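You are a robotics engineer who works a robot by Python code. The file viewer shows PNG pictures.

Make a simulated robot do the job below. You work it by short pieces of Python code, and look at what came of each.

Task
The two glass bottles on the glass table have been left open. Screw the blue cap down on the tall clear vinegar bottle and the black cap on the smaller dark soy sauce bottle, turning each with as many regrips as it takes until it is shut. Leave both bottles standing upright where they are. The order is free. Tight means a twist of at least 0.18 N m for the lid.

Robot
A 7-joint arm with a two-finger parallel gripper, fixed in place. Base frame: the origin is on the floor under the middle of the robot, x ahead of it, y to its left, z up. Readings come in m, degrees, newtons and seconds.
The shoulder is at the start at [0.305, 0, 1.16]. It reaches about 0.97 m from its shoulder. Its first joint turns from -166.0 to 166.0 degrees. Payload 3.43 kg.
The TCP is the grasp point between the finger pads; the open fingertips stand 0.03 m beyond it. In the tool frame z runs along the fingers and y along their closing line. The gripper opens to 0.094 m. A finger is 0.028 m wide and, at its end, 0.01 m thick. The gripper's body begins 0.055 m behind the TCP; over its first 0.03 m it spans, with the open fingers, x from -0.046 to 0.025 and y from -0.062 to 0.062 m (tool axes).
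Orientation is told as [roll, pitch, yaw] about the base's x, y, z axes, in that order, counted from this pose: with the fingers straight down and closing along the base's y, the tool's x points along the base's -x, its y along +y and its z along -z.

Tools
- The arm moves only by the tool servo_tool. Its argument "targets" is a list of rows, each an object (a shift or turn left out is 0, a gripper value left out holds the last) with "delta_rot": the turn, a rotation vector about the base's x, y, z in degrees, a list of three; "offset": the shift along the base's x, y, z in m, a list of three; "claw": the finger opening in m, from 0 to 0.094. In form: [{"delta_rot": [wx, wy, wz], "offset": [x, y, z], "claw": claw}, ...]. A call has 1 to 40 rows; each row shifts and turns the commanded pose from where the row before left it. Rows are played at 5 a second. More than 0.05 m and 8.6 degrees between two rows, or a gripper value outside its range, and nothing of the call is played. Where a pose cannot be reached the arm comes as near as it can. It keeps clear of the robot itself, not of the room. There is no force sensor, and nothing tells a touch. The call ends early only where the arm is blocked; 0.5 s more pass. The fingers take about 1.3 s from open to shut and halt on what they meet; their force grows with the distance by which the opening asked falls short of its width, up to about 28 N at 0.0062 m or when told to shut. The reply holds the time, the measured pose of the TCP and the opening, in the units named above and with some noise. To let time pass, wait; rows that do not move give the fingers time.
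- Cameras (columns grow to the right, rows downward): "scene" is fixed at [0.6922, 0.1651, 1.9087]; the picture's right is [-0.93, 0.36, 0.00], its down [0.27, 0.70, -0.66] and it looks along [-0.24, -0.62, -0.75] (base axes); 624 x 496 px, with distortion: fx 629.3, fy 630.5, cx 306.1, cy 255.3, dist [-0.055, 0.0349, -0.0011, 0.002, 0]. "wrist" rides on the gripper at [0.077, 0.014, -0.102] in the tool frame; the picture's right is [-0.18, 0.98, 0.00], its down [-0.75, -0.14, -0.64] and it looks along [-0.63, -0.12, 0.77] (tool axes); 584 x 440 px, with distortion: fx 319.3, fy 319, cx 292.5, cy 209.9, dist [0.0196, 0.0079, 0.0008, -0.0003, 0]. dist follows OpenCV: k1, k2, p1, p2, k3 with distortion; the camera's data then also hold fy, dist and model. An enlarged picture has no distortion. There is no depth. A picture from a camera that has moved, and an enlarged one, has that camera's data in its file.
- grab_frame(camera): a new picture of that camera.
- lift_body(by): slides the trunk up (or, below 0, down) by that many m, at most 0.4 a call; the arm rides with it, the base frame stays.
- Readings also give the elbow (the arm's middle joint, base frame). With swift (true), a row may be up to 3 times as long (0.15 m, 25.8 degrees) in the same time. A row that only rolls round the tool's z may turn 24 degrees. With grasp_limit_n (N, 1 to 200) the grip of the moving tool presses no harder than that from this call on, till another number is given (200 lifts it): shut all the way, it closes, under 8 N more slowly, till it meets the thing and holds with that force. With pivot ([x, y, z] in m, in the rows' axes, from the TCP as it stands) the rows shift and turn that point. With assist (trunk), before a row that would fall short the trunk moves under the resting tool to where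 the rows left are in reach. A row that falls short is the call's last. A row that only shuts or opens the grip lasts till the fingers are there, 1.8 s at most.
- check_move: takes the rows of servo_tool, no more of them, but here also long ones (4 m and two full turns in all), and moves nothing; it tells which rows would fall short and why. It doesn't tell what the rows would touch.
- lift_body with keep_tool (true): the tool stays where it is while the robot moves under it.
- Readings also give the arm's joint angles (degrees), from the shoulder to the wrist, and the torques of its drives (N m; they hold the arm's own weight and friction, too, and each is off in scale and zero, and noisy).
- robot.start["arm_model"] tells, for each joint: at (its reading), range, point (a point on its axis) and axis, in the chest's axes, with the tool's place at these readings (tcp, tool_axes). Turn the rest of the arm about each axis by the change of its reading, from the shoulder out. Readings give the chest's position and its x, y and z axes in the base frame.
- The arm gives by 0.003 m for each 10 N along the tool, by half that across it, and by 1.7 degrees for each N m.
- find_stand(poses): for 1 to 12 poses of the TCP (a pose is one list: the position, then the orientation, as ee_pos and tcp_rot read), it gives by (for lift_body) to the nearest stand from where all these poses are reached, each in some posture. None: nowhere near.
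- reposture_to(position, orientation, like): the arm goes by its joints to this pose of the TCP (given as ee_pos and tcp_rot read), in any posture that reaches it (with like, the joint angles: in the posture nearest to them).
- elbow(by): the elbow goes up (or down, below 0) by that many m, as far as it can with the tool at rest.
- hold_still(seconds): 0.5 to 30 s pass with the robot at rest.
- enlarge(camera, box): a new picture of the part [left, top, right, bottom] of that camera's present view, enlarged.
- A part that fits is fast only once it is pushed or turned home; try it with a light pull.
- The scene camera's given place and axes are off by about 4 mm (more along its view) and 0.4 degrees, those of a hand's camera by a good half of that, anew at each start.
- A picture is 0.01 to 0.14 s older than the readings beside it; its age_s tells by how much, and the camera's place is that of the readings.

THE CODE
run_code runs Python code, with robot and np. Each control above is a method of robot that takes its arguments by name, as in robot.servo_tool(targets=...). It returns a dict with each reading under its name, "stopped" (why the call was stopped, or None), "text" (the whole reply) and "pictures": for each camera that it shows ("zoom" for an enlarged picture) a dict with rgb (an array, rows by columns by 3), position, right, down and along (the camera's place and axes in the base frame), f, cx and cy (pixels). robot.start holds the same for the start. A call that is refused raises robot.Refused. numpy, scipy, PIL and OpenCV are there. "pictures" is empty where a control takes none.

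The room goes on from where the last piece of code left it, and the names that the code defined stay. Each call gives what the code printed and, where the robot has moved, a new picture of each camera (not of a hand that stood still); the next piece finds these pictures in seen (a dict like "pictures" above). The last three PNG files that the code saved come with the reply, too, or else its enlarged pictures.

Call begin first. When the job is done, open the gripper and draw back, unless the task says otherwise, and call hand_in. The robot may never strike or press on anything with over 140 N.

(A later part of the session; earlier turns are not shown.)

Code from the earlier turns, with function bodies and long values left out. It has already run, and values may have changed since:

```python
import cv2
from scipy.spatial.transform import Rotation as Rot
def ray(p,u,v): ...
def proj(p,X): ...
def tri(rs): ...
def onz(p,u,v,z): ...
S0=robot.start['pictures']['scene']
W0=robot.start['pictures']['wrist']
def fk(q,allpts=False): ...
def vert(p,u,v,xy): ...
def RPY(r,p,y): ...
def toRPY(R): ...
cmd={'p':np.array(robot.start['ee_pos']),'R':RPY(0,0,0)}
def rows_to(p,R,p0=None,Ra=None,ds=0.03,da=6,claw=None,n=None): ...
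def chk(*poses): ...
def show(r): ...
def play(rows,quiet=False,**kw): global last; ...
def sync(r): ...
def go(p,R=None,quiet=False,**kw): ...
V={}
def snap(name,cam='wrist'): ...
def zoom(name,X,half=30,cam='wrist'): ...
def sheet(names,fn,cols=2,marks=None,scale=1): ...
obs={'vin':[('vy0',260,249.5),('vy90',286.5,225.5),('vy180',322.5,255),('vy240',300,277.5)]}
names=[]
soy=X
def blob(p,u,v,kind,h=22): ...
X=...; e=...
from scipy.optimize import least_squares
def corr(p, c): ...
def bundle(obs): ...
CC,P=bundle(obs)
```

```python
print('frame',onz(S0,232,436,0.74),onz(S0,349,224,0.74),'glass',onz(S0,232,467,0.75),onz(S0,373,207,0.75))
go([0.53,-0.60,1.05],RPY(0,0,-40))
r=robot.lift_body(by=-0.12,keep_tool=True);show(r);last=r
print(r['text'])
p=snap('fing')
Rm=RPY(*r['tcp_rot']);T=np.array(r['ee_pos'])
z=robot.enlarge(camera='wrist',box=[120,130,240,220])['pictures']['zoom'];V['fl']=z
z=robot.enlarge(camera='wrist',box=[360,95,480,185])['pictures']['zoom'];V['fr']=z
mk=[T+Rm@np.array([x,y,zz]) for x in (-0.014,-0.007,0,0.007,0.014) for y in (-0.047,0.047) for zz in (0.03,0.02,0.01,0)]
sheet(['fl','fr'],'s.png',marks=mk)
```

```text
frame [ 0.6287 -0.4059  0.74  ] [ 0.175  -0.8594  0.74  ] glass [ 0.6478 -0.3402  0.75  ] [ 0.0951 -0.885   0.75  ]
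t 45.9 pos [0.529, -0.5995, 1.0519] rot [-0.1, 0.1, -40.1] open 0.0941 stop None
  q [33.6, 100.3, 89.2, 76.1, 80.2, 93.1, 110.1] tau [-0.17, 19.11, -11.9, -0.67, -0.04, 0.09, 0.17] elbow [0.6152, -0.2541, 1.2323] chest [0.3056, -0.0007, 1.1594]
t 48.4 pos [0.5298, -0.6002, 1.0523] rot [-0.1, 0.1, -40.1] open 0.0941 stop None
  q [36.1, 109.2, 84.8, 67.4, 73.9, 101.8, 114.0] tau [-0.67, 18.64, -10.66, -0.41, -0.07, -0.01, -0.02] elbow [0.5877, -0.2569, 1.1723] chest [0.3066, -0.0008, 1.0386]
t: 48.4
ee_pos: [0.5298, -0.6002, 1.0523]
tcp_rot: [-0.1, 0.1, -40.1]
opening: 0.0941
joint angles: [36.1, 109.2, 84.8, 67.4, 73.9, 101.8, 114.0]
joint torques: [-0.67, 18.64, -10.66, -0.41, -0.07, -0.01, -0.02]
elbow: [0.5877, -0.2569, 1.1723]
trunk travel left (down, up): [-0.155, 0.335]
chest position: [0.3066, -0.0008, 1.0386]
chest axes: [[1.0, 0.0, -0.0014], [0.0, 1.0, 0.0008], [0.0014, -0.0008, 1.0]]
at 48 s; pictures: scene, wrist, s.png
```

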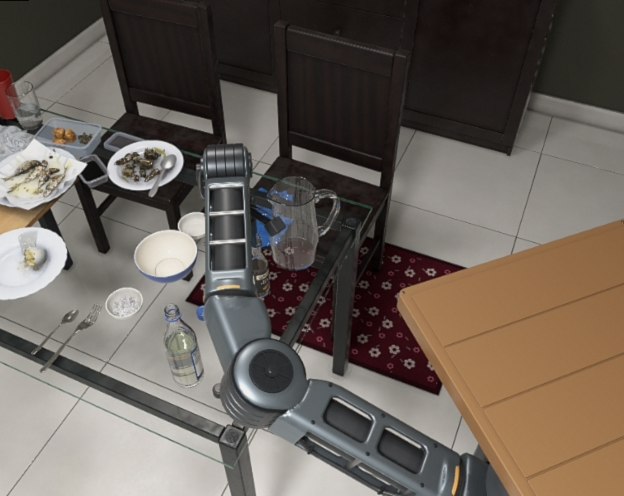

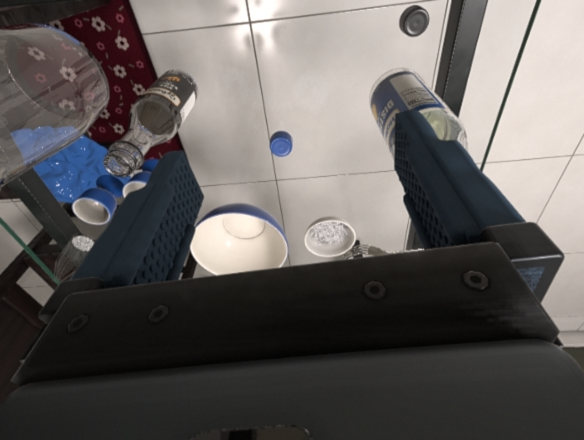

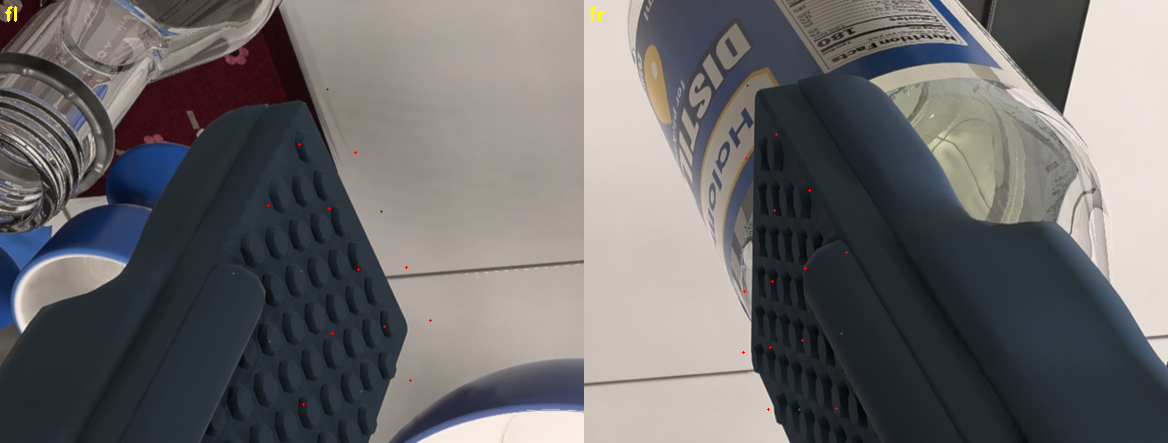

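```python
sync(last)
print(chk(([0.535,-0.60,0.92],RPY(0,0,-45)),([0.535,-0.60,0.78],RPY(0,0,-45))))
go([0.535,-0.60,0.95],RPY(0,0,-45),claw=0.05)
go([0.535,-0.60,0.85],RPY(0,0,-45),ds=0.02)
snap('b')
```

```text
every row is in reach
t 50.1 pos [0.5351, -0.5992, 0.9477] rot [0.1, -0.1, -45.0] open 0.0506 stop None
  q [33.5, 101.6, 88.8, 75.1, 79.3, 94.2, 115.9] tau [-0.22, 19.75, -11.9, -0.1, -0.11, 0.05, -0.06] elbow [0.6117, -0.2527, 1.1232] chest [0.3066, -0.0007, 1.0386]
t 51.6 pos [0.5337, -0.5983, 0.8491] rot [0.1, -0.1, -45.0] open 0.0506 stop None
  q [32.8, 94.7, 93.8, 78.3, 84.9, 87.3, 114.3] tau [-0.56, 19.69, -12.23, 0.31, 0.0, -0.02, -0.03] elbow [0.6216, -0.2512, 1.0687] chest [0.3066, -0.0008, 1.0386]
at 52 s; pictures: scene, wrist
```

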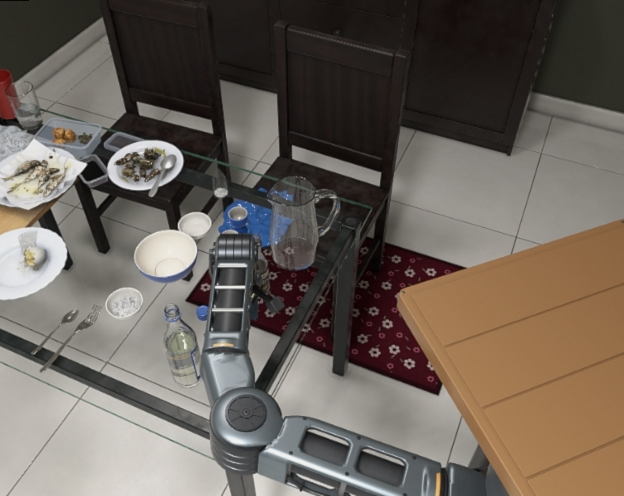

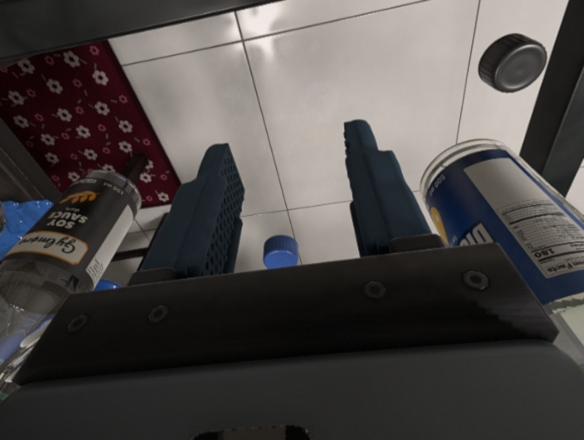

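```python
go([0.535,-0.60,0.795],ds=0.015)
def wrench(r):
    T,M,pts,axs=fk(r['joint angles'],True)
    J=np.zeros((6,7))
    for i in range(7): J[:3,i]=np.cross(axs[i],T-pts[i]);J[3:,i]=axs[i]
    return J
base=[]
for i in range(22):
    r=play([{'offset':[0,0,-0.001]}],quiet=True)
    d=r['ee_pos'][2]-cmd['p'][2];t2=r['joint torques'][1]
    print(round(cmd['p'][2],4),r['ee_pos'],round(d*1000,1),r['joint torques'])
    base.append((d,t2))
    if i>=4:
        b=np.mean(base[:4],0)
        if d-b[0]>0.0017 or t2<b[1]-3.5: break
go(cmd['p']+[0,0,0.02])
```

```text
t 52.8 pos [0.5353, -0.5983, 0.7955] rot [0.1, -0.1, -45.0] open 0.0506 stop None
  q [33.0, 90.9, 96.7, 77.8, 87.9, 83.7, 114.3] tau [0.65, 19.37, -12.04, 1.35, -0.17, -0.04, 0.03] elbow [0.6228, -0.2521, 1.0425] chest [0.3066, -0.0008, 1.0386]
0.794 [0.5348, -0.5985, 0.7948] 0.8 [0.36, 19.94, -12.12, 0.72, 0.01, 0.06, 0.19]
0.793 [0.5351, -0.599, 0.7948] 1.8 [-0.6, 19.95, -12.18, 1.03, -0.04, -0.05, 0.12]
0.792 [0.5348, -0.5996, 0.7928] 0.8 [-0.49, 20.02, -12.15, 1.17, -0.13, -0.01, 0.05]
0.791 [0.5341, -0.5989, 0.7912] 0.2 [-0.65, 19.22, -12.6, 1.72, -0.03, 0.07, 0.04]
0.79 [0.5339, -0.6, 0.7903] 0.3 [-0.44, 20.1, -12.05, 0.42, -0.03, 0.09, 0.09]
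0.789 [0.5341, -0.5998, 0.7886] -0.4 [0.16, 19.73, -12.92, 0.16, -0.15, 0.0, 0.09]
0.788 [0.5333, -0.5993, 0.7878] -0.2 [-0.06, 18.76, -11.96, 1.13, -0.05, 0.06, 0.04]
0.787 [0.5333, -0.5993, 0.7878] 0.8 [-0.5, 19.79, -12.88, 0.91, -0.2, 0.06, 0.05]
0.786 [0.5345, -0.5996, 0.7856] -0.4 [0.1, 19.52, -12.75, 0.96, -0.06, 0.04, 0.02]
0.785 [0.537, -0.5999, 0.7857] 0.7 [0.28, 18.97, -11.97, 1.18, -0.09, -0.02, 0.03]
0.784 [0.5367, -0.5999, 0.7855] 1.5 [-0.4, 19.69, -13.32, 1.39, -0.13, 0.08, 0.02]
0.783 [0.5343, -0.5996, 0.784] 1.0 [-0.35, 19.03, -12.24, 1.21, 0.09, -0.08, 0.08]
0.782 [0.5352, -0.6004, 0.7824] 0.4 [-0.95, 20.33, -11.89, 1.65, -0.16, 0.07, 0.02]
0.781 [0.535, -0.6003, 0.7817] 0.7 [0.04, 19.04, -12.1, 0.63, -0.17, -0.03, 0.09]
0.78 [0.5363, -0.6016, 0.7815] 1.5 [-0.09, 19.29, -12.06, 1.0, -0.05, -0.01, -0.02]
0.779 [0.5356, -0.5994, 0.78] 1.0 [-0.02, 20.55, -11.68, 1.13, -0.12, 0.01, 0.04]
0.778 [0.5355, -0.5995, 0.78] 2.0 [-0.38, 17.74, -11.3, 0.97, -0.1, -0.14, 0.06]
0.777 [0.5356, -0.5994, 0.7799] 2.9 [-1.68, 16.32, -9.4, 1.49, -0.2, 0.2, -0.09]
t 61.7 pos [0.5353, -0.6, 0.7974] rot [0.2, -0.1, -45.0] open 0.0507 stop None
  q [33.1, 91.0, 96.7, 77.6, 87.8, 83.7, 114.4] tau [-1.18, 19.61, -12.86, 0.35, -0.21, 0.19, 0.16] elbow [0.6206, -0.2545, 1.0419] chest [0.3066, -0.0007, 1.0385]
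at 62 s; pictures: scene, wrist
```

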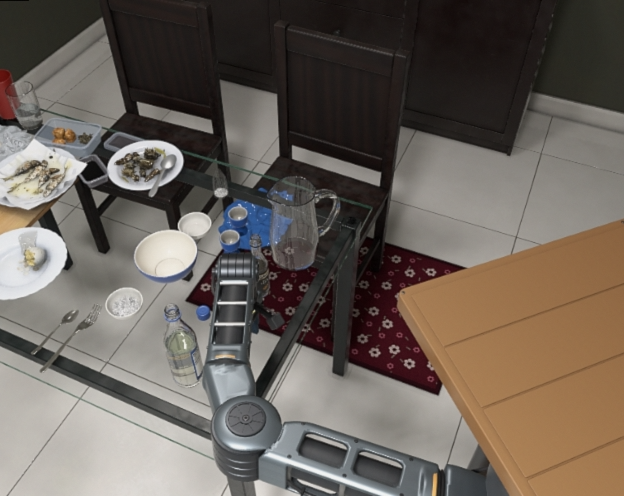

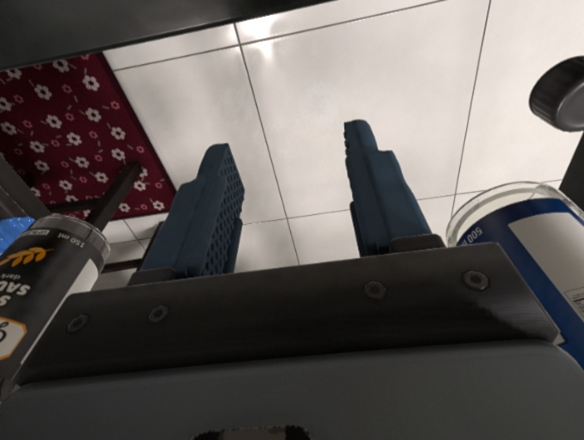

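```python
TZ=0.750
Rb=RPY(0,-15,-52)
def tip2tcp(tip,R): return np.array(tip)-0.03*R[:,2]
blk=P['black'].copy()
tipb=np.array([blk[0],blk[1],TZ+0.006])+Rb[:,2]*0.0+np.array([Rb[0,2],Rb[1,2],0])*0.006
gb=tip2tcp(tipb,Rb);print(gb)
pre=gb-0.05*Rb[:,2]
print(chk(([0.505,-0.56,0.84],Rb),([0.57,-0.45,0.84],Rb),(pre,Rb),(gb,Rb)))
go([0.505,-0.56,0.84],Rb);go([0.57,-0.45,0.84],Rb);go(pre,Rb,ds=0.015)
last=robot.hold_still(seconds=0.5);show(last)
z=zoom('bk1',blk,half=40)
```

```text
[ 0.6186 -0.5037  0.785 ]
every row is in reach
t 62.9 pos [0.5052, -0.5582, 0.8408] rot [0.2, -14.9, -52.2] open 0.0507 stop None
  q [25.6, 97.3, 96.7, 101.5, 99.0, 78.4, 103.3] tau [0.24, 16.91, -13.47, 0.27, 0.16, 0.19, -0.01] elbow [0.6497, -0.2081, 1.0873] chest [0.3066, -0.0007, 1.0386]
t 64.3 pos [0.5716, -0.4494, 0.8399] rot [0.1, -14.9, -52.2] open 0.0507 stop None
  q [7.4, 98.8, 96.5, 116.3, 99.6, 75.8, 106.4] tau [-0.59, 15.46, -12.77, -0.21, 0.08, 0.1, -0.01] elbow [0.697, -0.0892, 1.0974] chest [0.3067, -0.0005, 1.0386]
t 65.5 pos [0.6107, -0.4938, 0.8339] rot [0.2, -14.9, -52.2] open 0.0507 stop None
  q [11.1, 97.4, 97.4, 104.9, 98.5, 74.7, 114.2] tau [-0.62, 15.95, -13.03, 0.5, 0.32, -0.04, 0.01] elbow [0.6927, -0.1154, 1.0847] chest [0.3067, -0.0005, 1.0386]
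t 66.0 pos [0.6105, -0.4935, 0.8339] rot [0.2, -15.0, -52.2] open 0.0507 stop None
  q [11.0, 97.4, 97.5, 105.0, 98.6, 74.6, 114.1] tau [-0.16, 15.98, -12.72, 0.63, 0.26, 0.06, 0.05] elbow [0.6909, -0.1137, 1.0873] chest [0.3067, -0.0004, 1.0386]
at 66 s; pictures: scene, wrist, 114_zoom.png
```

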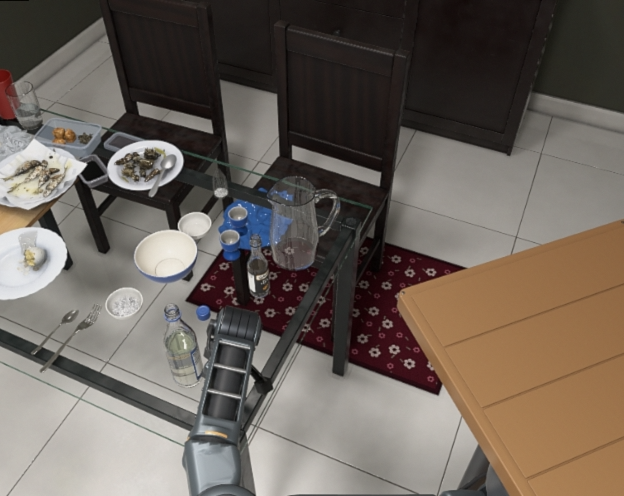

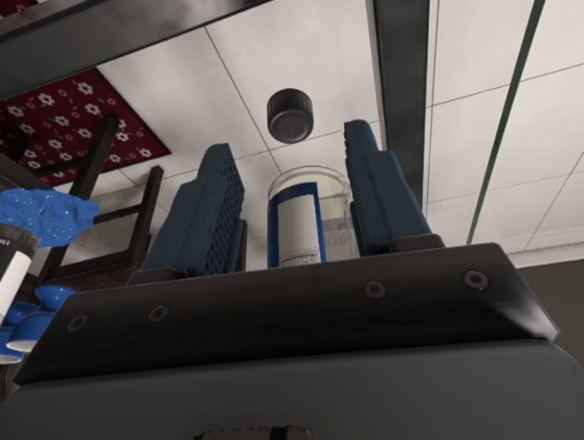

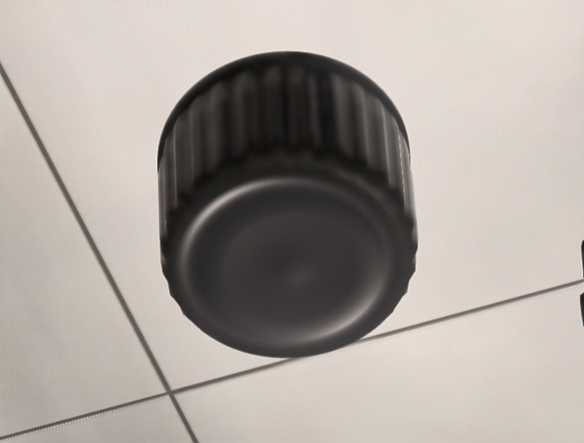

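```python
def circ(c,r,R=np.eye(3),n=72):
    a=np.linspace(0,2*np.pi,n,endpoint=False)
    return np.array(c)+ (R@np.stack([r*np.cos(a),r*np.sin(a),0*a])).T
def outline(m,seed=None):
    m=cv2.morphologyEx(m.astype(np.uint8),cv2.MORPH_OPEN,np.ones((11,11),np.uint8))
    cs,_=cv2.findContours(m,cv2.RETR_EXTERNAL,cv2.CHAIN_APPROX_NONE)
    c=max(cs,key=cv2.contourArea) if seed is None else [c for c in cs if cv2.pointPolygonTest(c,(float(seed[0]),float(seed[1])),False)>=0][0]
    return c[:,0].astype(float)
ANG=np.linspace(0,2*np.pi,36,endpoint=False);DIRS=np.stack([np.cos(ANG),np.sin(ANG)],1)
def capmodel(xy,z0,r,h,R=np.eye(3),ch=0.0012):
    b=np.array([xy[0],xy[1],z0])
    return np.vstack([circ(b,r,R),circ(b+R[:,2]*(h-ch),r,R),circ(b+R[:,2]*h,r-ch,R)])
def fitcap(views,x0,fixed=None,z0=TZ):
    def res(x):
        r_,h_=(x[2],x[3]) if fixed is None else fixed
        return np.concatenate([((proj(p,capmodel(x[:2],z0,r_,h_))@DIRS.T).max(0)-(c@DIRS.T).max(0)-0.5) for p,c in views])
    s=least_squares(res,x0,x_scale=0.001);print('fit',s.x,'rms',np.sqrt(np.mean(s.fun**2)));return s.x
z=V['bk1'];c=outline(z['rgb'].mean(2)<135,(290,200))
x=fitcap([(corr(z,CC),c)],[blk[0],blk[1],0.012,0.017])
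x=fitcap([(z,c)],[blk[0],blk[1],0.012,0.017])
sheet(['bk1'],'s.png',cols=1,marks=[capmodel(x[:2],TZ,x[2],x[3])])
```

```text
fit [ 0.6224 -0.5091  0.0136  0.0178] rms 1.3541759823333326
fit [ 0.6218 -0.5089  0.0136  0.0178] rms 1.356852897708415
at 66 s; pictures: s.png
```

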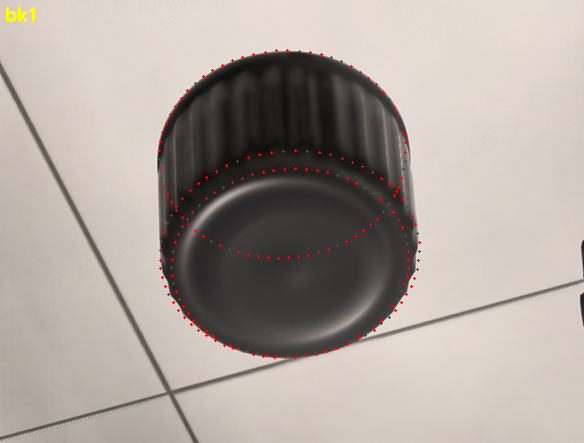

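```python
blk=np.array([0.6224,-0.5091,0.759])
tipb=np.array([blk[0],blk[1],TZ+0.0062])+np.array([Rb[0,2],Rb[1,2],0])*0.004
gb=tip2tcp(tipb,Rb)
go(gb-0.015*Rb[:,2],Rb,ds=0.012);go(gb,Rb,ds=0.005)
snap('g0')
r=play([{'claw':0.0}],grasp_limit_n=15);r=play([{},{}])
gpos=np.array(r['ee_pos']);snap('g1')
go(gb-0.03*Rb[:,2],Rb,ds=0.01)
snap('g2');sheet(['g0','g1'],'s.png')
```

```text
t 67.4 pos [0.615, -0.4997, 0.7995] rot [0.2, -15.0, -52.2] open 0.0507 stop None
  q [12.1, 94.7, 99.5, 102.9, 101.4, 73.3, 114.5] tau [0.01, 16.96, -12.93, 0.78, 0.21, -0.06, 0.0] elbow [0.6904, -0.1248, 1.0627] chest [0.3064, -0.0009, 1.0332]
t 68.4 pos [0.618, -0.5037, 0.7853] rot [0.2, -15.0, -52.2] open 0.0507 stop None
  q [12.7, 93.6, 100.6, 101.6, 102.5, 72.4, 114.9] tau [-0.43, 16.84, -13.27, 0.71, 0.07, -0.1, 0.02] elbow [0.689, -0.1259, 1.0524] chest [0.3064, -0.0009, 1.0332]
t 70.0 pos [0.6176, -0.5033, 0.7858] rot [0.3, -15.0, -52.1] open 0.0271 stop None
  q [12.6, 93.6, 100.7, 101.8, 102.6, 72.4, 114.7] tau [-0.73, 17.6, -13.72, 1.09, 0.25, -0.06, 0.08] elbow [0.6899, -0.1245, 1.0527] chest [0.3064, -0.0009, 1.0332]
t 70.5 pos [0.6177, -0.5034, 0.7858] rot [0.3, -15.0, -52.1] open 0.0269 stop None
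  q [12.6, 93.6, 100.7, 101.8, 102.6, 72.4, 114.7] tau [-1.04, 16.59, -13.0, 1.43, 0.26, 0.0, 0.12] elbow [0.6897, -0.1251, 1.0527] chest [0.3064, -0.0009, 1.0332]
t 71.8 pos [0.6125, -0.498, 0.8141] rot [0.3, -15.0, -52.1] open 0.0269 stop None
  q [11.8, 95.9, 98.6, 103.6, 100.2, 74.0, 114.5] tau [-0.2, 16.95, -12.9, 0.23, 0.18, -0.08, 0.03] elbow [0.6893, -0.1209, 1.0714] chest [0.3064, -0.0009, 1.0332]
at 72 s; pictures: scene, wrist, s.png
```

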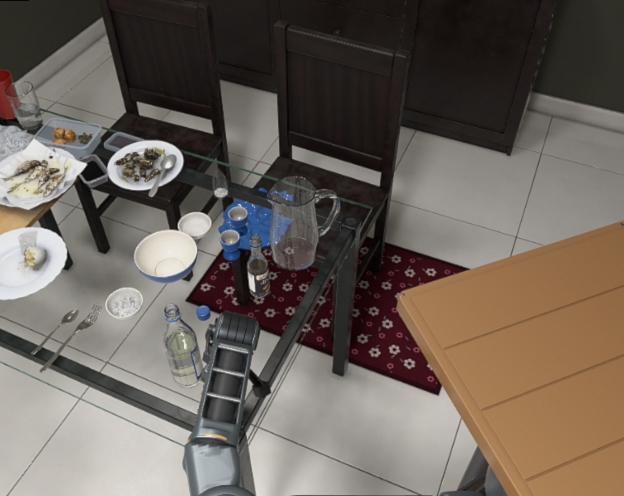

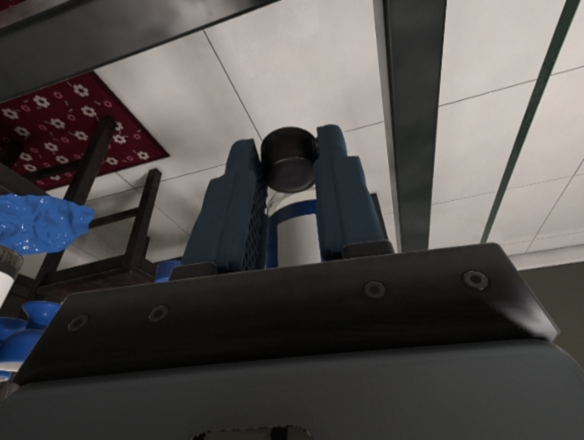

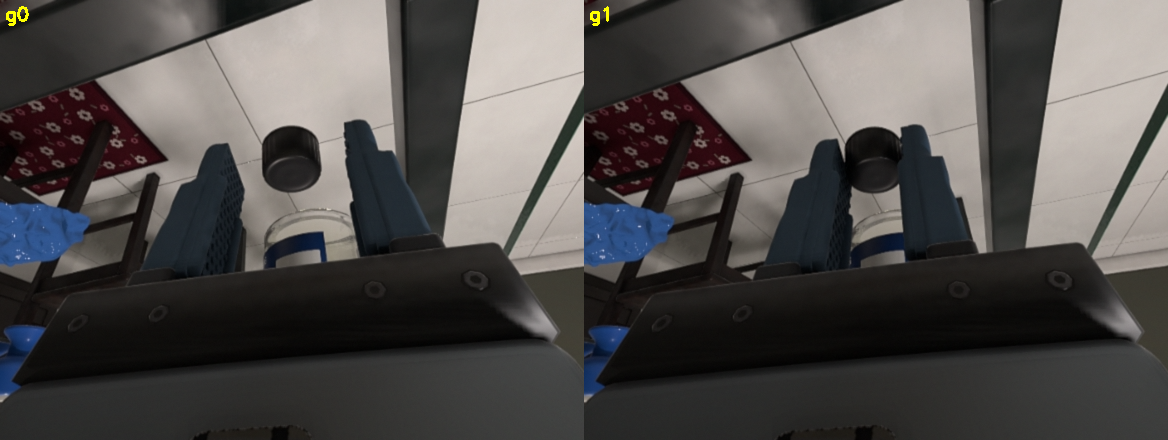

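```python
spot=np.array([0.535,-0.60])
d=np.array([spot[0]-blk[0],spot[1]-blk[1],0])
go([0.575,-0.47,0.815],Rb);go([0.515,-0.565,0.815],Rb)
go(gb+d+[0,0,0.012],Rb,ds=0.015);go(gb+d+[0,0,0.0],Rb,ds=0.004)
play([{'claw':0.05}]);play([{}],quiet=True)
go(gb+d-0.04*Rb[:,2],Rb,ds=0.015)
go([spot[0],spot[1],0.815],RPY(0,0,-45))
last=robot.hold_still(seconds=0.5);show(last)
z=zoom('bk2',[spot[0],spot[1],0.759],half=42)
```

```text
t 72.7 pos [0.5767, -0.4697, 0.8159] rot [0.3, -15.0, -52.1] open 0.0269 stop None
  q [10.2, 97.0, 98.5, 112.3, 101.5, 74.9, 107.1] tau [0.25, 15.48, -12.98, 0.74, 0.17, 0.11, 0.12] elbow [0.6918, -0.1097, 1.0773] chest [0.3064, -0.0009, 1.0332]
t 73.9 pos [0.515, -0.5686, 0.813] rot [0.4, -14.9, -52.3] open 0.0269 stop None
  q [26.4, 95.8, 98.8, 98.8, 100.3, 76.6, 104.8] tau [-0.47, 17.03, -13.5, 0.81, 0.36, 0.01, 0.08] elbow [0.6468, -0.2107, 1.0695] chest [0.3063, -0.001, 1.0333]
t 75.1 pos [0.5309, -0.5945, 0.796] rot [0.3, -15.0, -52.3] open 0.0269 stop None
  q [28.9, 93.9, 99.9, 91.8, 100.9, 74.9, 108.9] tau [-1.25, 18.48, -12.76, 0.4, 0.27, 0.01, 0.08] elbow [0.6399, -0.2272, 1.0561] chest [0.3063, -0.0012, 1.0333]
t 76.1 pos [0.5323, -0.5955, 0.7856] rot [0.3, -15.0, -52.3] open 0.0269 stop None
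  q [29.0, 93.2, 100.7, 91.5, 101.7, 74.3, 108.8] tau [-0.72, 17.68, -12.48, 0.89, 0.26, -0.08, 0.06] elbow [0.6387, -0.229, 1.0477] chest [0.3063, -0.0012, 1.0333]
t 77.0 pos [0.5321, -0.5957, 0.7857] rot [0.3, -14.9, -52.3] open 0.0499 stop None
  q [29.1, 93.1, 100.6, 91.4, 101.6, 74.3, 108.9] tau [-0.65, 18.67, -13.36, 0.89, 0.11, 0.08, 0.03] elbow [0.6387, -0.229, 1.0477] chest [0.3063, -0.0012, 1.0333]
t 78.5 pos [0.5263, -0.5867, 0.8239] rot [0.3, -14.9, -52.3] open 0.0499 stop None
  q [27.9, 94.7, 97.4, 94.0, 100.2, 77.5, 108.3] tau [-0.52, 17.97, -13.75, 1.07, 0.14, 0.08, 0.12] elbow [0.6436, -0.2226, 1.0678] chest [0.307, -0.0003, 1.0402]
t 79.5 pos [0.536, -0.6001, 0.8156] rot [0.2, 0.3, -45.4] open 0.0499 stop None
  q [33.2, 91.9, 95.5, 77.3, 86.8, 85.3, 115.1] tau [-0.66, 19.81, -12.2, 1.78, -0.07, 0.02, -0.03] elbow [0.6222, -0.2548, 1.049] chest [0.307, -0.0004, 1.0402]
t 80.0 pos [0.5358, -0.6002, 0.8155] rot [0.2, 0.2, -45.4] open 0.0499 stop None
  q [33.2, 92.0, 95.6, 77.4, 86.9, 85.2, 115.0] tau [-0.19, 19.79, -12.05, 0.98, -0.01, 0.09, 0.04] elbow [0.6205, -0.2552, 1.0516] chest [0.307, -0.0004, 1.0402]
at 80 s; pictures: scene, wrist, 135_zoom.png
```

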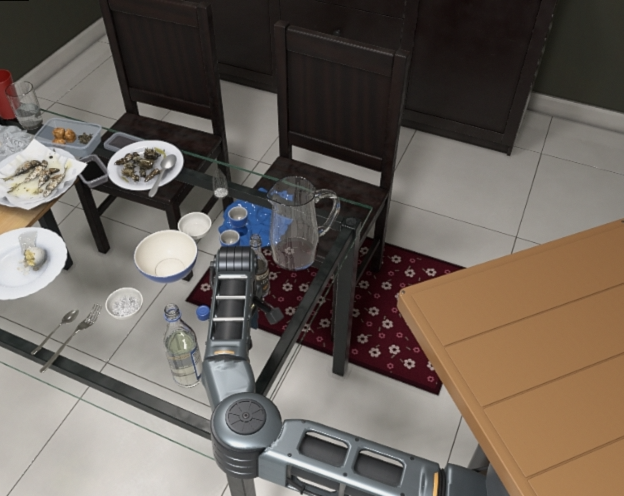

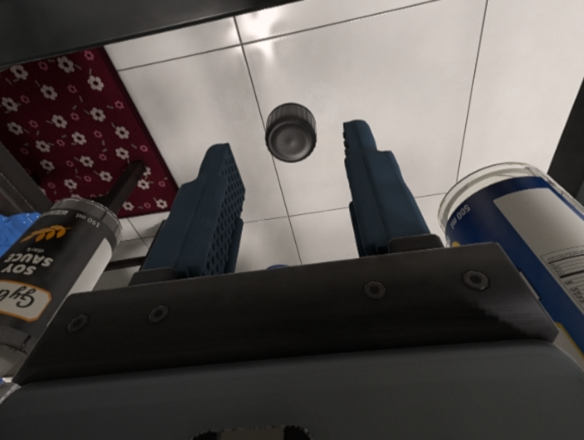

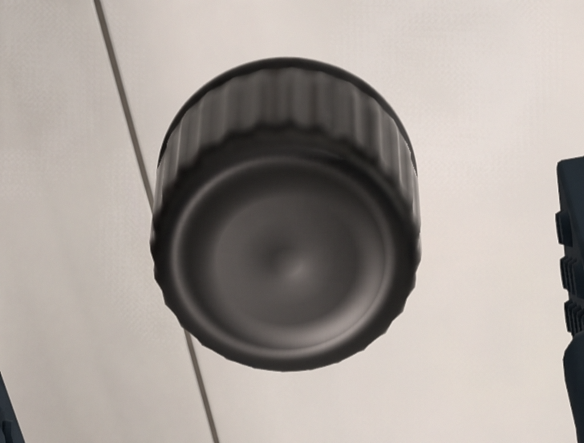

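```python
c1=outline(V['bk1']['rgb'].mean(2)<135,(290,200))
im=V['bk2']['rgb'].mean(2);m=im<150;m[200:340,200:380]=True
c2=outline(m,(290,200))
def bundle2(obs,caps):
    keys=list(obs);x0=np.concatenate([np.zeros(6)]+[tri([ray(V[n],u,v) for n,u,v in obs[k]])[0] for k in keys]+[[0.0136,0.0178]])
    def res(x):
        r=[x[:3]/0.0025,x[3:6]/np.radians(0.25)]
        for i,k in enumerate(keys):
            X=x[6+3*i:9+3*i]
            for n,u,v in obs[k]:
                p=corr(V[n],x[:6]);D=np.linalg.norm(X-p['position'])
                sig=np.hypot(np.hypot(0.0003/D,0.001)*p['f'],0.6 if 'dist' in p else 2)
                r.append((proj(p,X)[0]-[u,v])/sig)
            if k=='black':
                r.append([(X[2]-(TZ+x[-1]/2))/0.0007])
                for p,c in caps:
                    r.append(((proj(corr(p,x[:6]),capmodel(X[:2],TZ,x[-2],x[-1]))@DIRS.T).max(0)-(c@DIRS.T).max(0)-0.5)/12)
        return np.concatenate(r)
    s=least_squares(res,x0,x_scale=0.001);C=np.linalg.inv(s.jac.T@s.jac);sd=np.sqrt(np.diag(C))
    print('cam',s.x[:3],np.degrees(s.x[3:6]),'sd',sd[:3],np.degrees(sd[3:6]),'rms',np.sqrt(np.mean(s.fun**2)),s.x[-2:])
    P={k:s.x[6+3*i:9+3*i] for i,k in enumerate(keys)}
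    for i,k in enumerate(keys): print(k,P[k],sd[6+3*i:9+3*i])
    return s.x[:6],P
CC,P=bundle2(obs,[(V['bk1'],c1)])
x=fitcap([(corr(V['bk2'],CC),c2)],[0.535,-0.6,0.0136,0.0178]);bk2=x
```

```text
cam [ 0.0008 -0.0007  0.0012] [-0.0898 -0.0876 -0.0471] sd [0.0003 0.001  0.0013] [0.0924 0.0638 0.1221] rms 0.5495430041126341 [0.0134 0.0179]
vin [ 0.6721 -0.572   0.9839] [0.0002 0.0002 0.0016]
soy [ 0.4594 -0.7354  0.9327] [0.0002 0.0002 0.0016]
blue [ 0.6022 -0.7132  0.7618] [0.0005 0.0004 0.0015]
black [ 0.6223 -0.5086  0.7591] [0.0003 0.0003 0.0011]
fit [ 0.5345 -0.5997  0.0134  0.0174] rms 1.0263920992542426
at 80 s; pictures: none, as the robot has not moved
```

```python
def meas(n=1):
    global last
    ps=[];ts=[];rs=[]
    for i in range(n):
        last=robot.hold_still(seconds=0.5);ps.append(last['ee_pos']);ts.append(last['joint torques']);rs.append(Rot.from_matrix(RPY(*last['tcp_rot'])))
    return np.mean(ps,0),Rot.concatenate(rs).mean().as_matrix(),np.mean(ts,0)
def settle(p,R,tol=0.0005,it=4,gain=0.8,usez=True):
    for i in range(it+1):
        mp,mR,_=meas();e=np.array(p)-mp;w=np.degrees(Rot.from_matrix(R@mR.T).as_rotvec())
        if not usez: e[2]=0
        if (np.linalg.norm(e)<tol and np.linalg.norm(w[:2])<0.25) or i==it: break
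        play([{'offset':(gain*e).tolist(),'delta_rot':(gain*w).tolist()}],quiet=True)
    print('settle',i,'err mm',e*1000,'deg',w,'cmd',cmd['p'],toRPY(cmd['R']))
    return mp,mR
Rg=RPY(0,0,-45)
go([bk2[0],bk2[1],0.795],Rg,ds=0.01);go([bk2[0],bk2[1],0.783],Rg,ds=0.005)
settle([bk2[0],bk2[1],0.783],Rg)
z=zoom('bk3',[bk2[0],bk2[1],0.759],half=55)
play([{'claw':0.0}],grasp_limit_n=20);play([{},{}],grasp_limit_n=200)
gp,gR,_=meas(2);print(gp,toRPY(gR))
z=zoom('bk4',[bk2[0],bk2[1],0.759],half=55)
go(cmd['p']+[0,0,0.04],ds=0.01)
mp,mR,_=meas()
z=zoom('bk5',mp+mR@[0,0,0.024],half=55)
sheet(['bk3','bk4','bk5'],'s.png',cols=3)
```

```text
t 81.4 pos [0.5357, -0.6, 0.7938] rot [0.2, 0.2, -45.4] open 0.0499 stop None
  q [33.3, 90.5, 96.6, 77.1, 88.1, 83.8, 115.1] tau [0.28, 20.02, -12.59, 1.08, -0.09, -0.02, 0.01] elbow [0.623, -0.2548, 1.0417] chest [0.307, -0.0004, 1.0402]
t 82.3 pos [0.5342, -0.5989, 0.783] rot [0.2, 0.2, -45.4] open 0.0499 stop None
  q [33.3, 89.7, 97.3, 77.4, 88.8, 83.0, 114.7] tau [-0.44, 19.44, -11.81, 1.0, -0.11, 0.08, 0.0] elbow [0.6193, -0.2516, 1.0326] chest [0.307, -0.0004, 1.0402]
settle 4 err mm [ 0.1191 -0.5495  0.    ] deg [ 0.0709 -0.2121 -0.1002] cmd [ 0.5348 -0.6009  0.7832] [ -0.0806   0.0012 -44.9187]
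t 88.7 pos [0.5342, -0.5991, 0.783] rot [0.0, -0.1, -44.9] open 0.0267 stop None
  q [33.2, 89.7, 97.2, 77.4, 88.9, 82.7, 114.4] tau [-0.22, 19.5, -12.88, 0.58, -0.05, 0.09, 0.06] elbow [0.6206, -0.2538, 1.0324] chest [0.307, -0.0004, 1.0402]
t 89.4 pos [0.5341, -0.5994, 0.783] rot [0.0, 0.0, -44.9] open 0.0263 stop None
  q [33.3, 89.7, 97.2, 77.3, 88.8, 82.7, 114.4] tau [0.07, 19.22, -11.77, 0.7, -0.13, 0.08, 0.05] elbow [0.6206, -0.2538, 1.0324] chest [0.307, -0.0004, 1.0402]
[ 0.5341 -0.5994  0.783 ] [  0.    0.  -44.9]
t 91.8 pos [0.5336, -0.5995, 0.8234] rot [0.0, 0.0, -44.9] open 0.0263 stop None
  q [32.9, 92.7, 95.1, 77.9, 86.3, 85.5, 114.3] tau [-0.32, 19.89, -12.6, 1.17, -0.17, 0.2, -0.02] elbow [0.6185, -0.2493, 1.0536] chest [0.307, -0.0004, 1.0402]
at 92 s; pictures: scene, wrist, s.png
```

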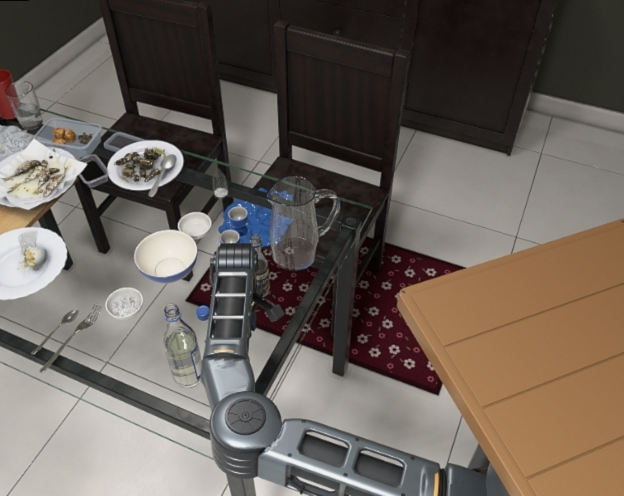

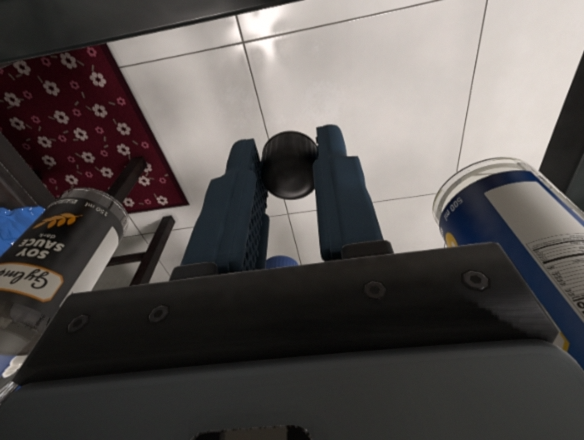

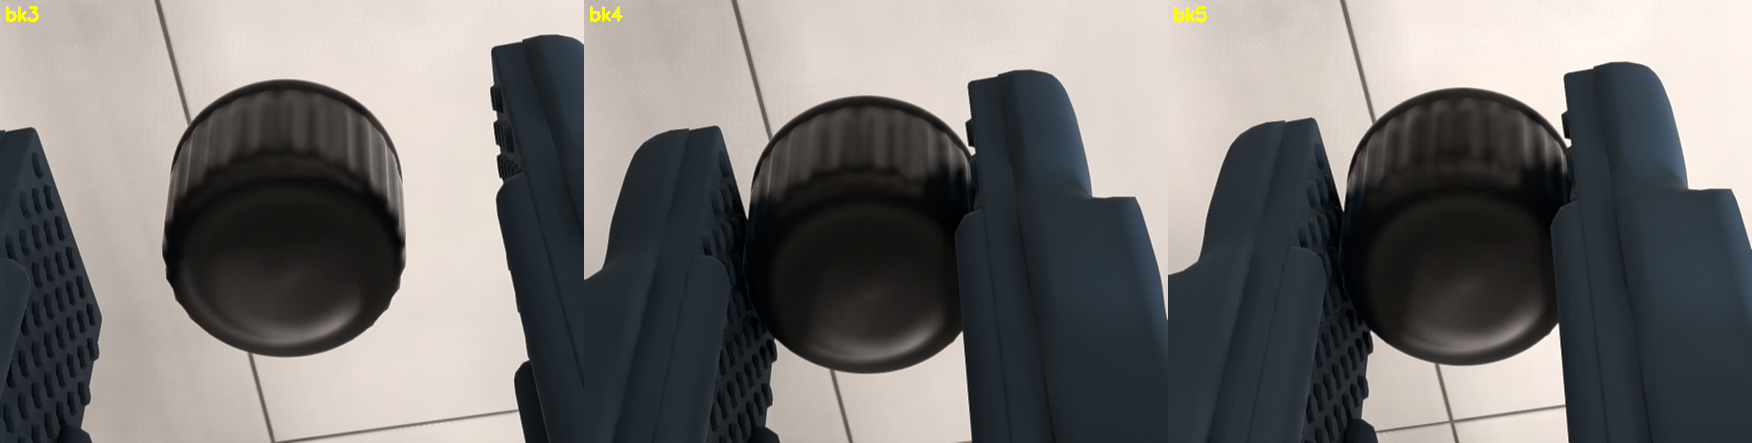

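```python
for n in ('bk3','bk4','bk5'): print(V[n]['f'],V[n]['cx'],V[n]['cy'],V[n]['position'],V[n]['ee'],V[n]['rot'])
im=V['bk3']['rgb'].mean(2);m=im<150;m[:,:130]=0;m[:,450:]=0
c3=outline(m,(290,200))
x=fitcap([(corr(V['bk3'],CC),c3)],[0.535,-0.6,0.0136,0.0178])
x=fitcap([(corr(V['bk3'],CC),c3)],[0.535,-0.6],fixed=(0.0134,0.0177))
off=gR.T@(np.array([x[0],x[1],TZ])-gp);print('cap bottom in tool',off)
go([0.535,-0.60,1.02],Rg)
r=robot.lift_body(by=0.10,keep_tool=True);show(r);sync(r)
print(chk(([0.535,-0.60,1.02],RPY(0,0,90)),([0.535,-0.60,1.02],RPY(0,0,225)),([soy[0],soy[1],1.02],RPY(0,0,225)),([soy[0],soy[1],0.95],RPY(0,0,225))))
# jug rim
for n in ('sy-30_full','sy240_full','sy150_full','a'): pass
sheet(['sy-30_full','sa'],'s.png',marks=[circ([0.346,-0.806,0.955],0.045),circ([0.346,-0.806,0.75],0.05)],scale=1.5)
```

```text
1278.2 289.9 397.0 [ 0.4898 -0.5346  0.8849] [ 0.5344 -0.5992  0.783 ] [ -0.2   0.1 -44.9]
1278.2 289.9 412.9 [ 0.4913 -0.5369  0.8833] [ 0.5341 -0.5994  0.783 ] [  0.    0.  -44.9]
1278.2 301.8 404.9 [ 0.4904 -0.5344  0.9256] [ 0.5337 -0.5993  0.8236] [  0.    0.  -44.9]
fit [ 0.5339 -0.5999  0.0135  0.0178] rms 1.1146439312396152
fit [ 0.5339 -0.5999] rms 1.3239519292055428
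cap bottom in tool [-0.0002 -0.0005  0.033 ]
t 94.1 pos [0.5354, -0.5986, 1.0232] rot [0.0, 0.0, -44.9] open 0.0263 stop None
  q [34.7, 106.8, 85.6, 70.2, 75.4, 99.5, 118.1] tau [0.72, 19.38, -11.32, -0.81, -0.11, 0.13, 0.12] elbow [0.5979, -0.2507, 1.1604] chest [0.307, -0.0004, 1.0402]
t 96.3 pos [0.5367, -0.5985, 1.022] rot [0.0, 0.0, -44.9] open 0.0263 stop None
  q [32.9, 99.4, 89.8, 76.4, 81.0, 92.3, 115.4] tau [-0.65, 19.92, -13.02, -0.41, -0.36, 0.16, 0.08] elbow [0.6192, -0.2479, 1.2064] chest [0.3064, -0.0005, 1.1386]
every row is in reach
at 96 s; pictures: scene, wrist, s.png
```

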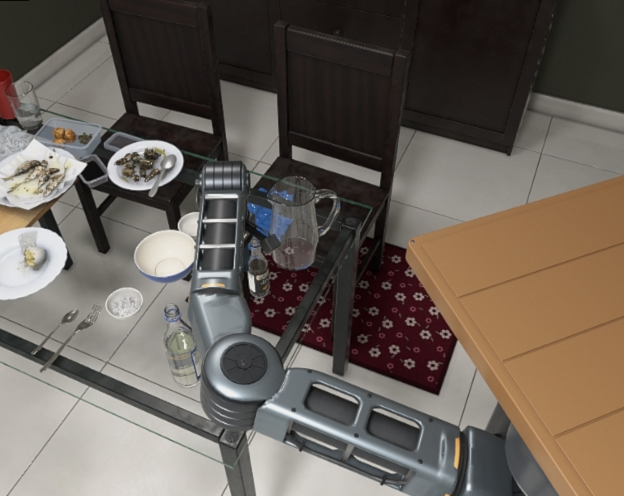

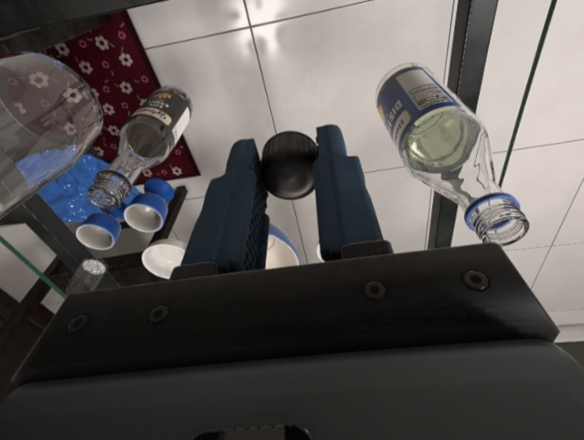

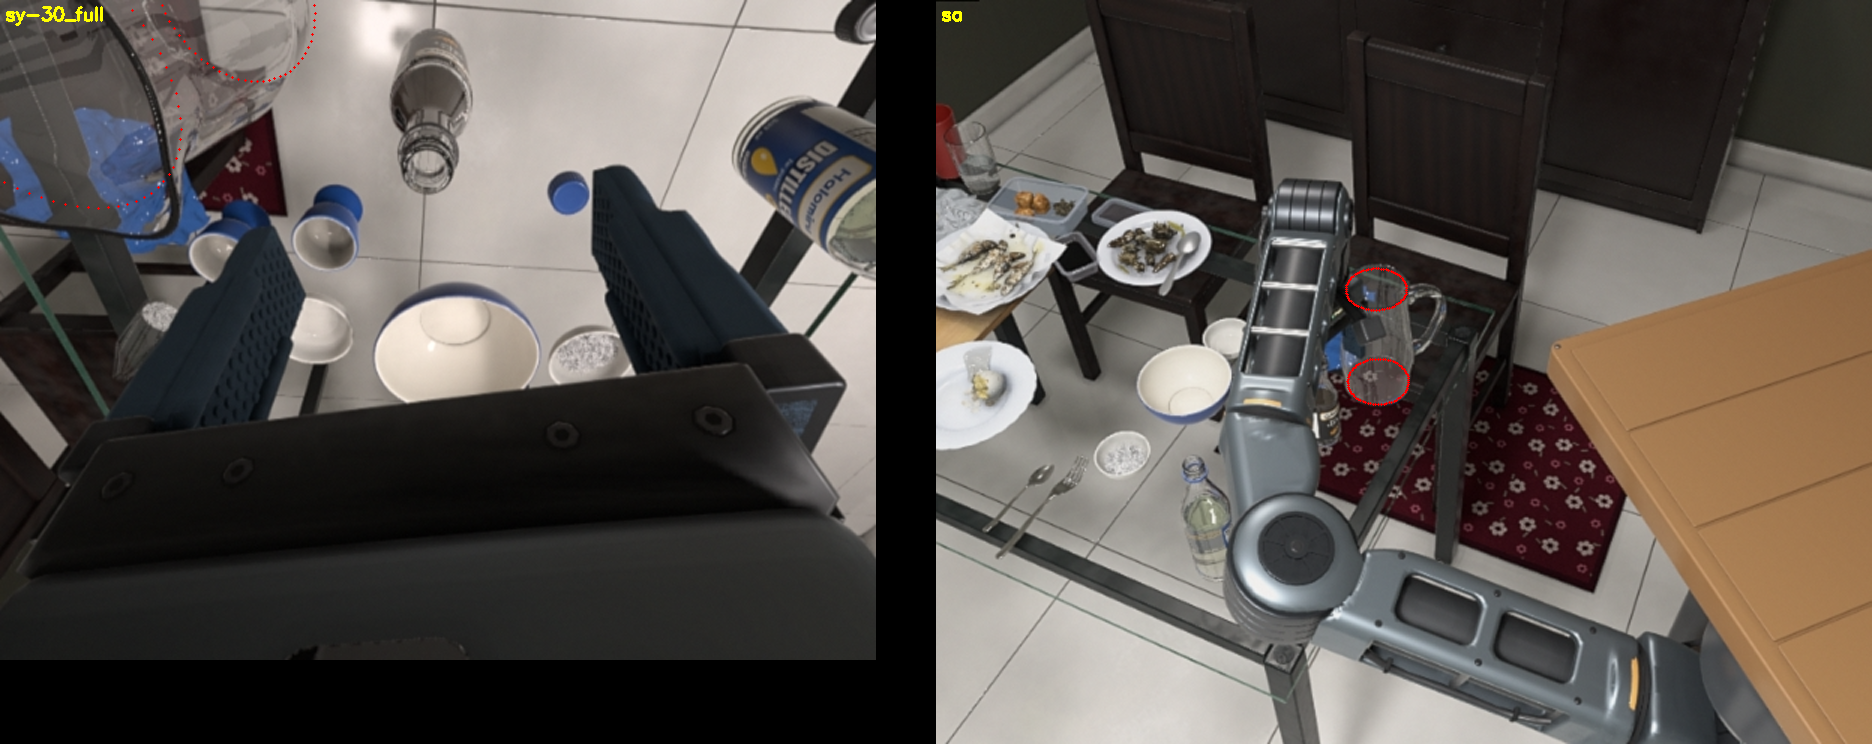

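```python
Ms=[];ts=[]
for n,z in V.items():
    if 'ee' in z:
        R=RPY(*z['rot']);Ms.append(R.T@np.stack([z['right'],z['down'],z['along']],1));ts.append(R.T@(z['position']-z['ee']))
Mc=Rot.from_matrix(np.array(Ms)).mean().as_matrix();print(np.mean(ts,0),np.std(ts,0),Mc,np.degrees((Rot.from_matrix(np.array(Ms))*Rot.from_matrix(Mc).inv()).as_rotvec()).std(0))
tc=np.array([0.077,0.014,-0.102])
def repose(z,ee=None,R=None):
    if R is None: R=RPY(*z['rot'])
    if ee is None: ee=z['ee']
    z['position']=ee+R@tc;z['right'],z['down'],z['along']=(R@Mc).T
for n in list(V):
    if 'ee' in V[n]:
        repose(V[n]);repose(V[n+'_full'],V[n]['ee'],RPY(*V[n]['rot']))
CC,P=bundle2(obs,[(V['bk1'],c1)])
for k in ('vin','soy'):
    for n,u,v in obs[k]: print(n,proj(corr(V[n],CC),P[k])[0]-[u,v])
x=fitcap([(corr(V['bk2'],CC),c2)],[0.535,-0.6,0.0136,0.0178])
x=fitcap([(corr(V['bk3'],CC),c3)],[0.535,-0.6,0.0136,0.0178])
off=gR.T@(np.array([x[0],x[1],TZ])-gp);print('cap bottom in tool',off)
soy=P['soy'];vin=P['vin']
go([0.535,-0.62,1.04],RPY(0,0,90),da=8);go([0.50,-0.68,1.04],RPY(0,0,225),da=8)
go([soy[0],soy[1],1.02],RPY(0,0,225))
go([soy[0],soy[1],0.99],RPY(0,0,225),ds=0.01)
settle([soy[0],soy[1],0.99],RPY(0,0,225))
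z=zoom('sp1',soy+[0,0,0.015],half=65);repose(z)
sheet(['sp1'],'s.png',cols=1,scale=1.5)
z=robot.enlarge(camera='scene',box=[205,195,305,305])
```

```text
[ 0.0769  0.0145 -0.1015] [0.0012 0.0007 0.001 ] [[-0.1843 -0.7535 -0.6311]
 [ 0.9829 -0.1412 -0.1185]
 [ 0.0002 -0.6421  0.7666]] [0.072  0.0799 0.052 ]
cam [ 0.0018 -0.002   0.0012] [-0.218  -0.153  -0.0311] sd [0.0003 0.001  0.0013] [0.0922 0.064  0.1221] rms 0.7027165939708331 [0.0131 0.0187]
vin [ 0.6712 -0.573   0.9816] [0.0002 0.0002 0.0016]
soy [ 0.4595 -0.7363  0.9313] [0.0002 0.0002 0.0016]
blue [ 0.6016 -0.7136  0.7623] [0.0005 0.0004 0.0015]
black [ 0.6221 -0.5091  0.7594] [0.0003 0.0004 0.0011]
vy0 [-1.6685 -0.2308]
vy90 [7.3962 7.7024]
vy180 [ 4.5108 -9.9103]
vy240 [-0.992   2.4042]
sy60 [-2.6305 -0.81  ]
sy150 [-0.6344  2.0565]
sy240 [-2.7219 -3.6624]
sy-30 [-3.2797  2.2371]
fit [ 0.5356 -0.5998  0.0135  0.0175] rms 1.0299479155887905
fit [ 0.5342 -0.5987  0.0134  0.0177] rms 1.111233072143412
cap bottom in tool [0.0004 0.0006 0.033 ]
t 100.0 pos [0.5351, -0.6218, 1.0393] rot [0.3, 0.1, 89.9] open 0.0263 stop None
  q [37.0, 105.3, 97.0, 69.7, 73.0, 88.8, -15.5] tau [-0.41, 18.88, -11.83, -1.9, -0.22, -0.04, 0.09] elbow [0.5931, -0.2652, 1.243] chest [0.3063, -0.0005, 1.1386]
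t 103.9 pos [0.4965, -0.6815, 1.0405] rot [0.1, -0.1, -135.0] open 0.0263 stop None
  q [50.5, 108.4, 110.0, 53.6, 63.5, 85.7, -144.8] tau [-0.58, 21.47, -8.64, -2.99, -0.07, 0.18, 0.03] elbow [0.5205, -0.3214, 1.2538] chest [0.3062, -0.0006, 1.1386]
t 105.0 pos [0.457, -0.7366, 1.0215] rot [0.1, -0.1, -135.1] open 0.0263 stop None
  q [66.1, 101.8, 111.9, 28.2, 65.3, 90.3, -137.0] tau [-0.65, 23.07, -6.0, -1.97, -0.16, 0.05, 0.07] elbow [0.4333, -0.3803, 1.2111] chest [0.3061, -0.0008, 1.1387]
t 106.0 pos [0.4586, -0.7373, 0.9896] rot [-0.1, -0.1, -135.2] open 0.0263 stop None
  q [64.9, 100.0, 112.2, 30.9, 65.9, 87.4, -138.2] tau [-0.65, 23.4, -6.2, -2.71, 0.03, 0.12, -0.05] elbow [0.4441, -0.3784, 1.1965] chest [0.3061, -0.0009, 1.1386]
settle 4 err mm [1.086  0.0636 1.1   ] deg [-0.4952  0.069  -0.401 ] cmd [ 0.4605 -0.7351  0.9897] [   0.0012    0.32   -134.68  ]
at 111 s; pictures: scene, wrist, s.png
```

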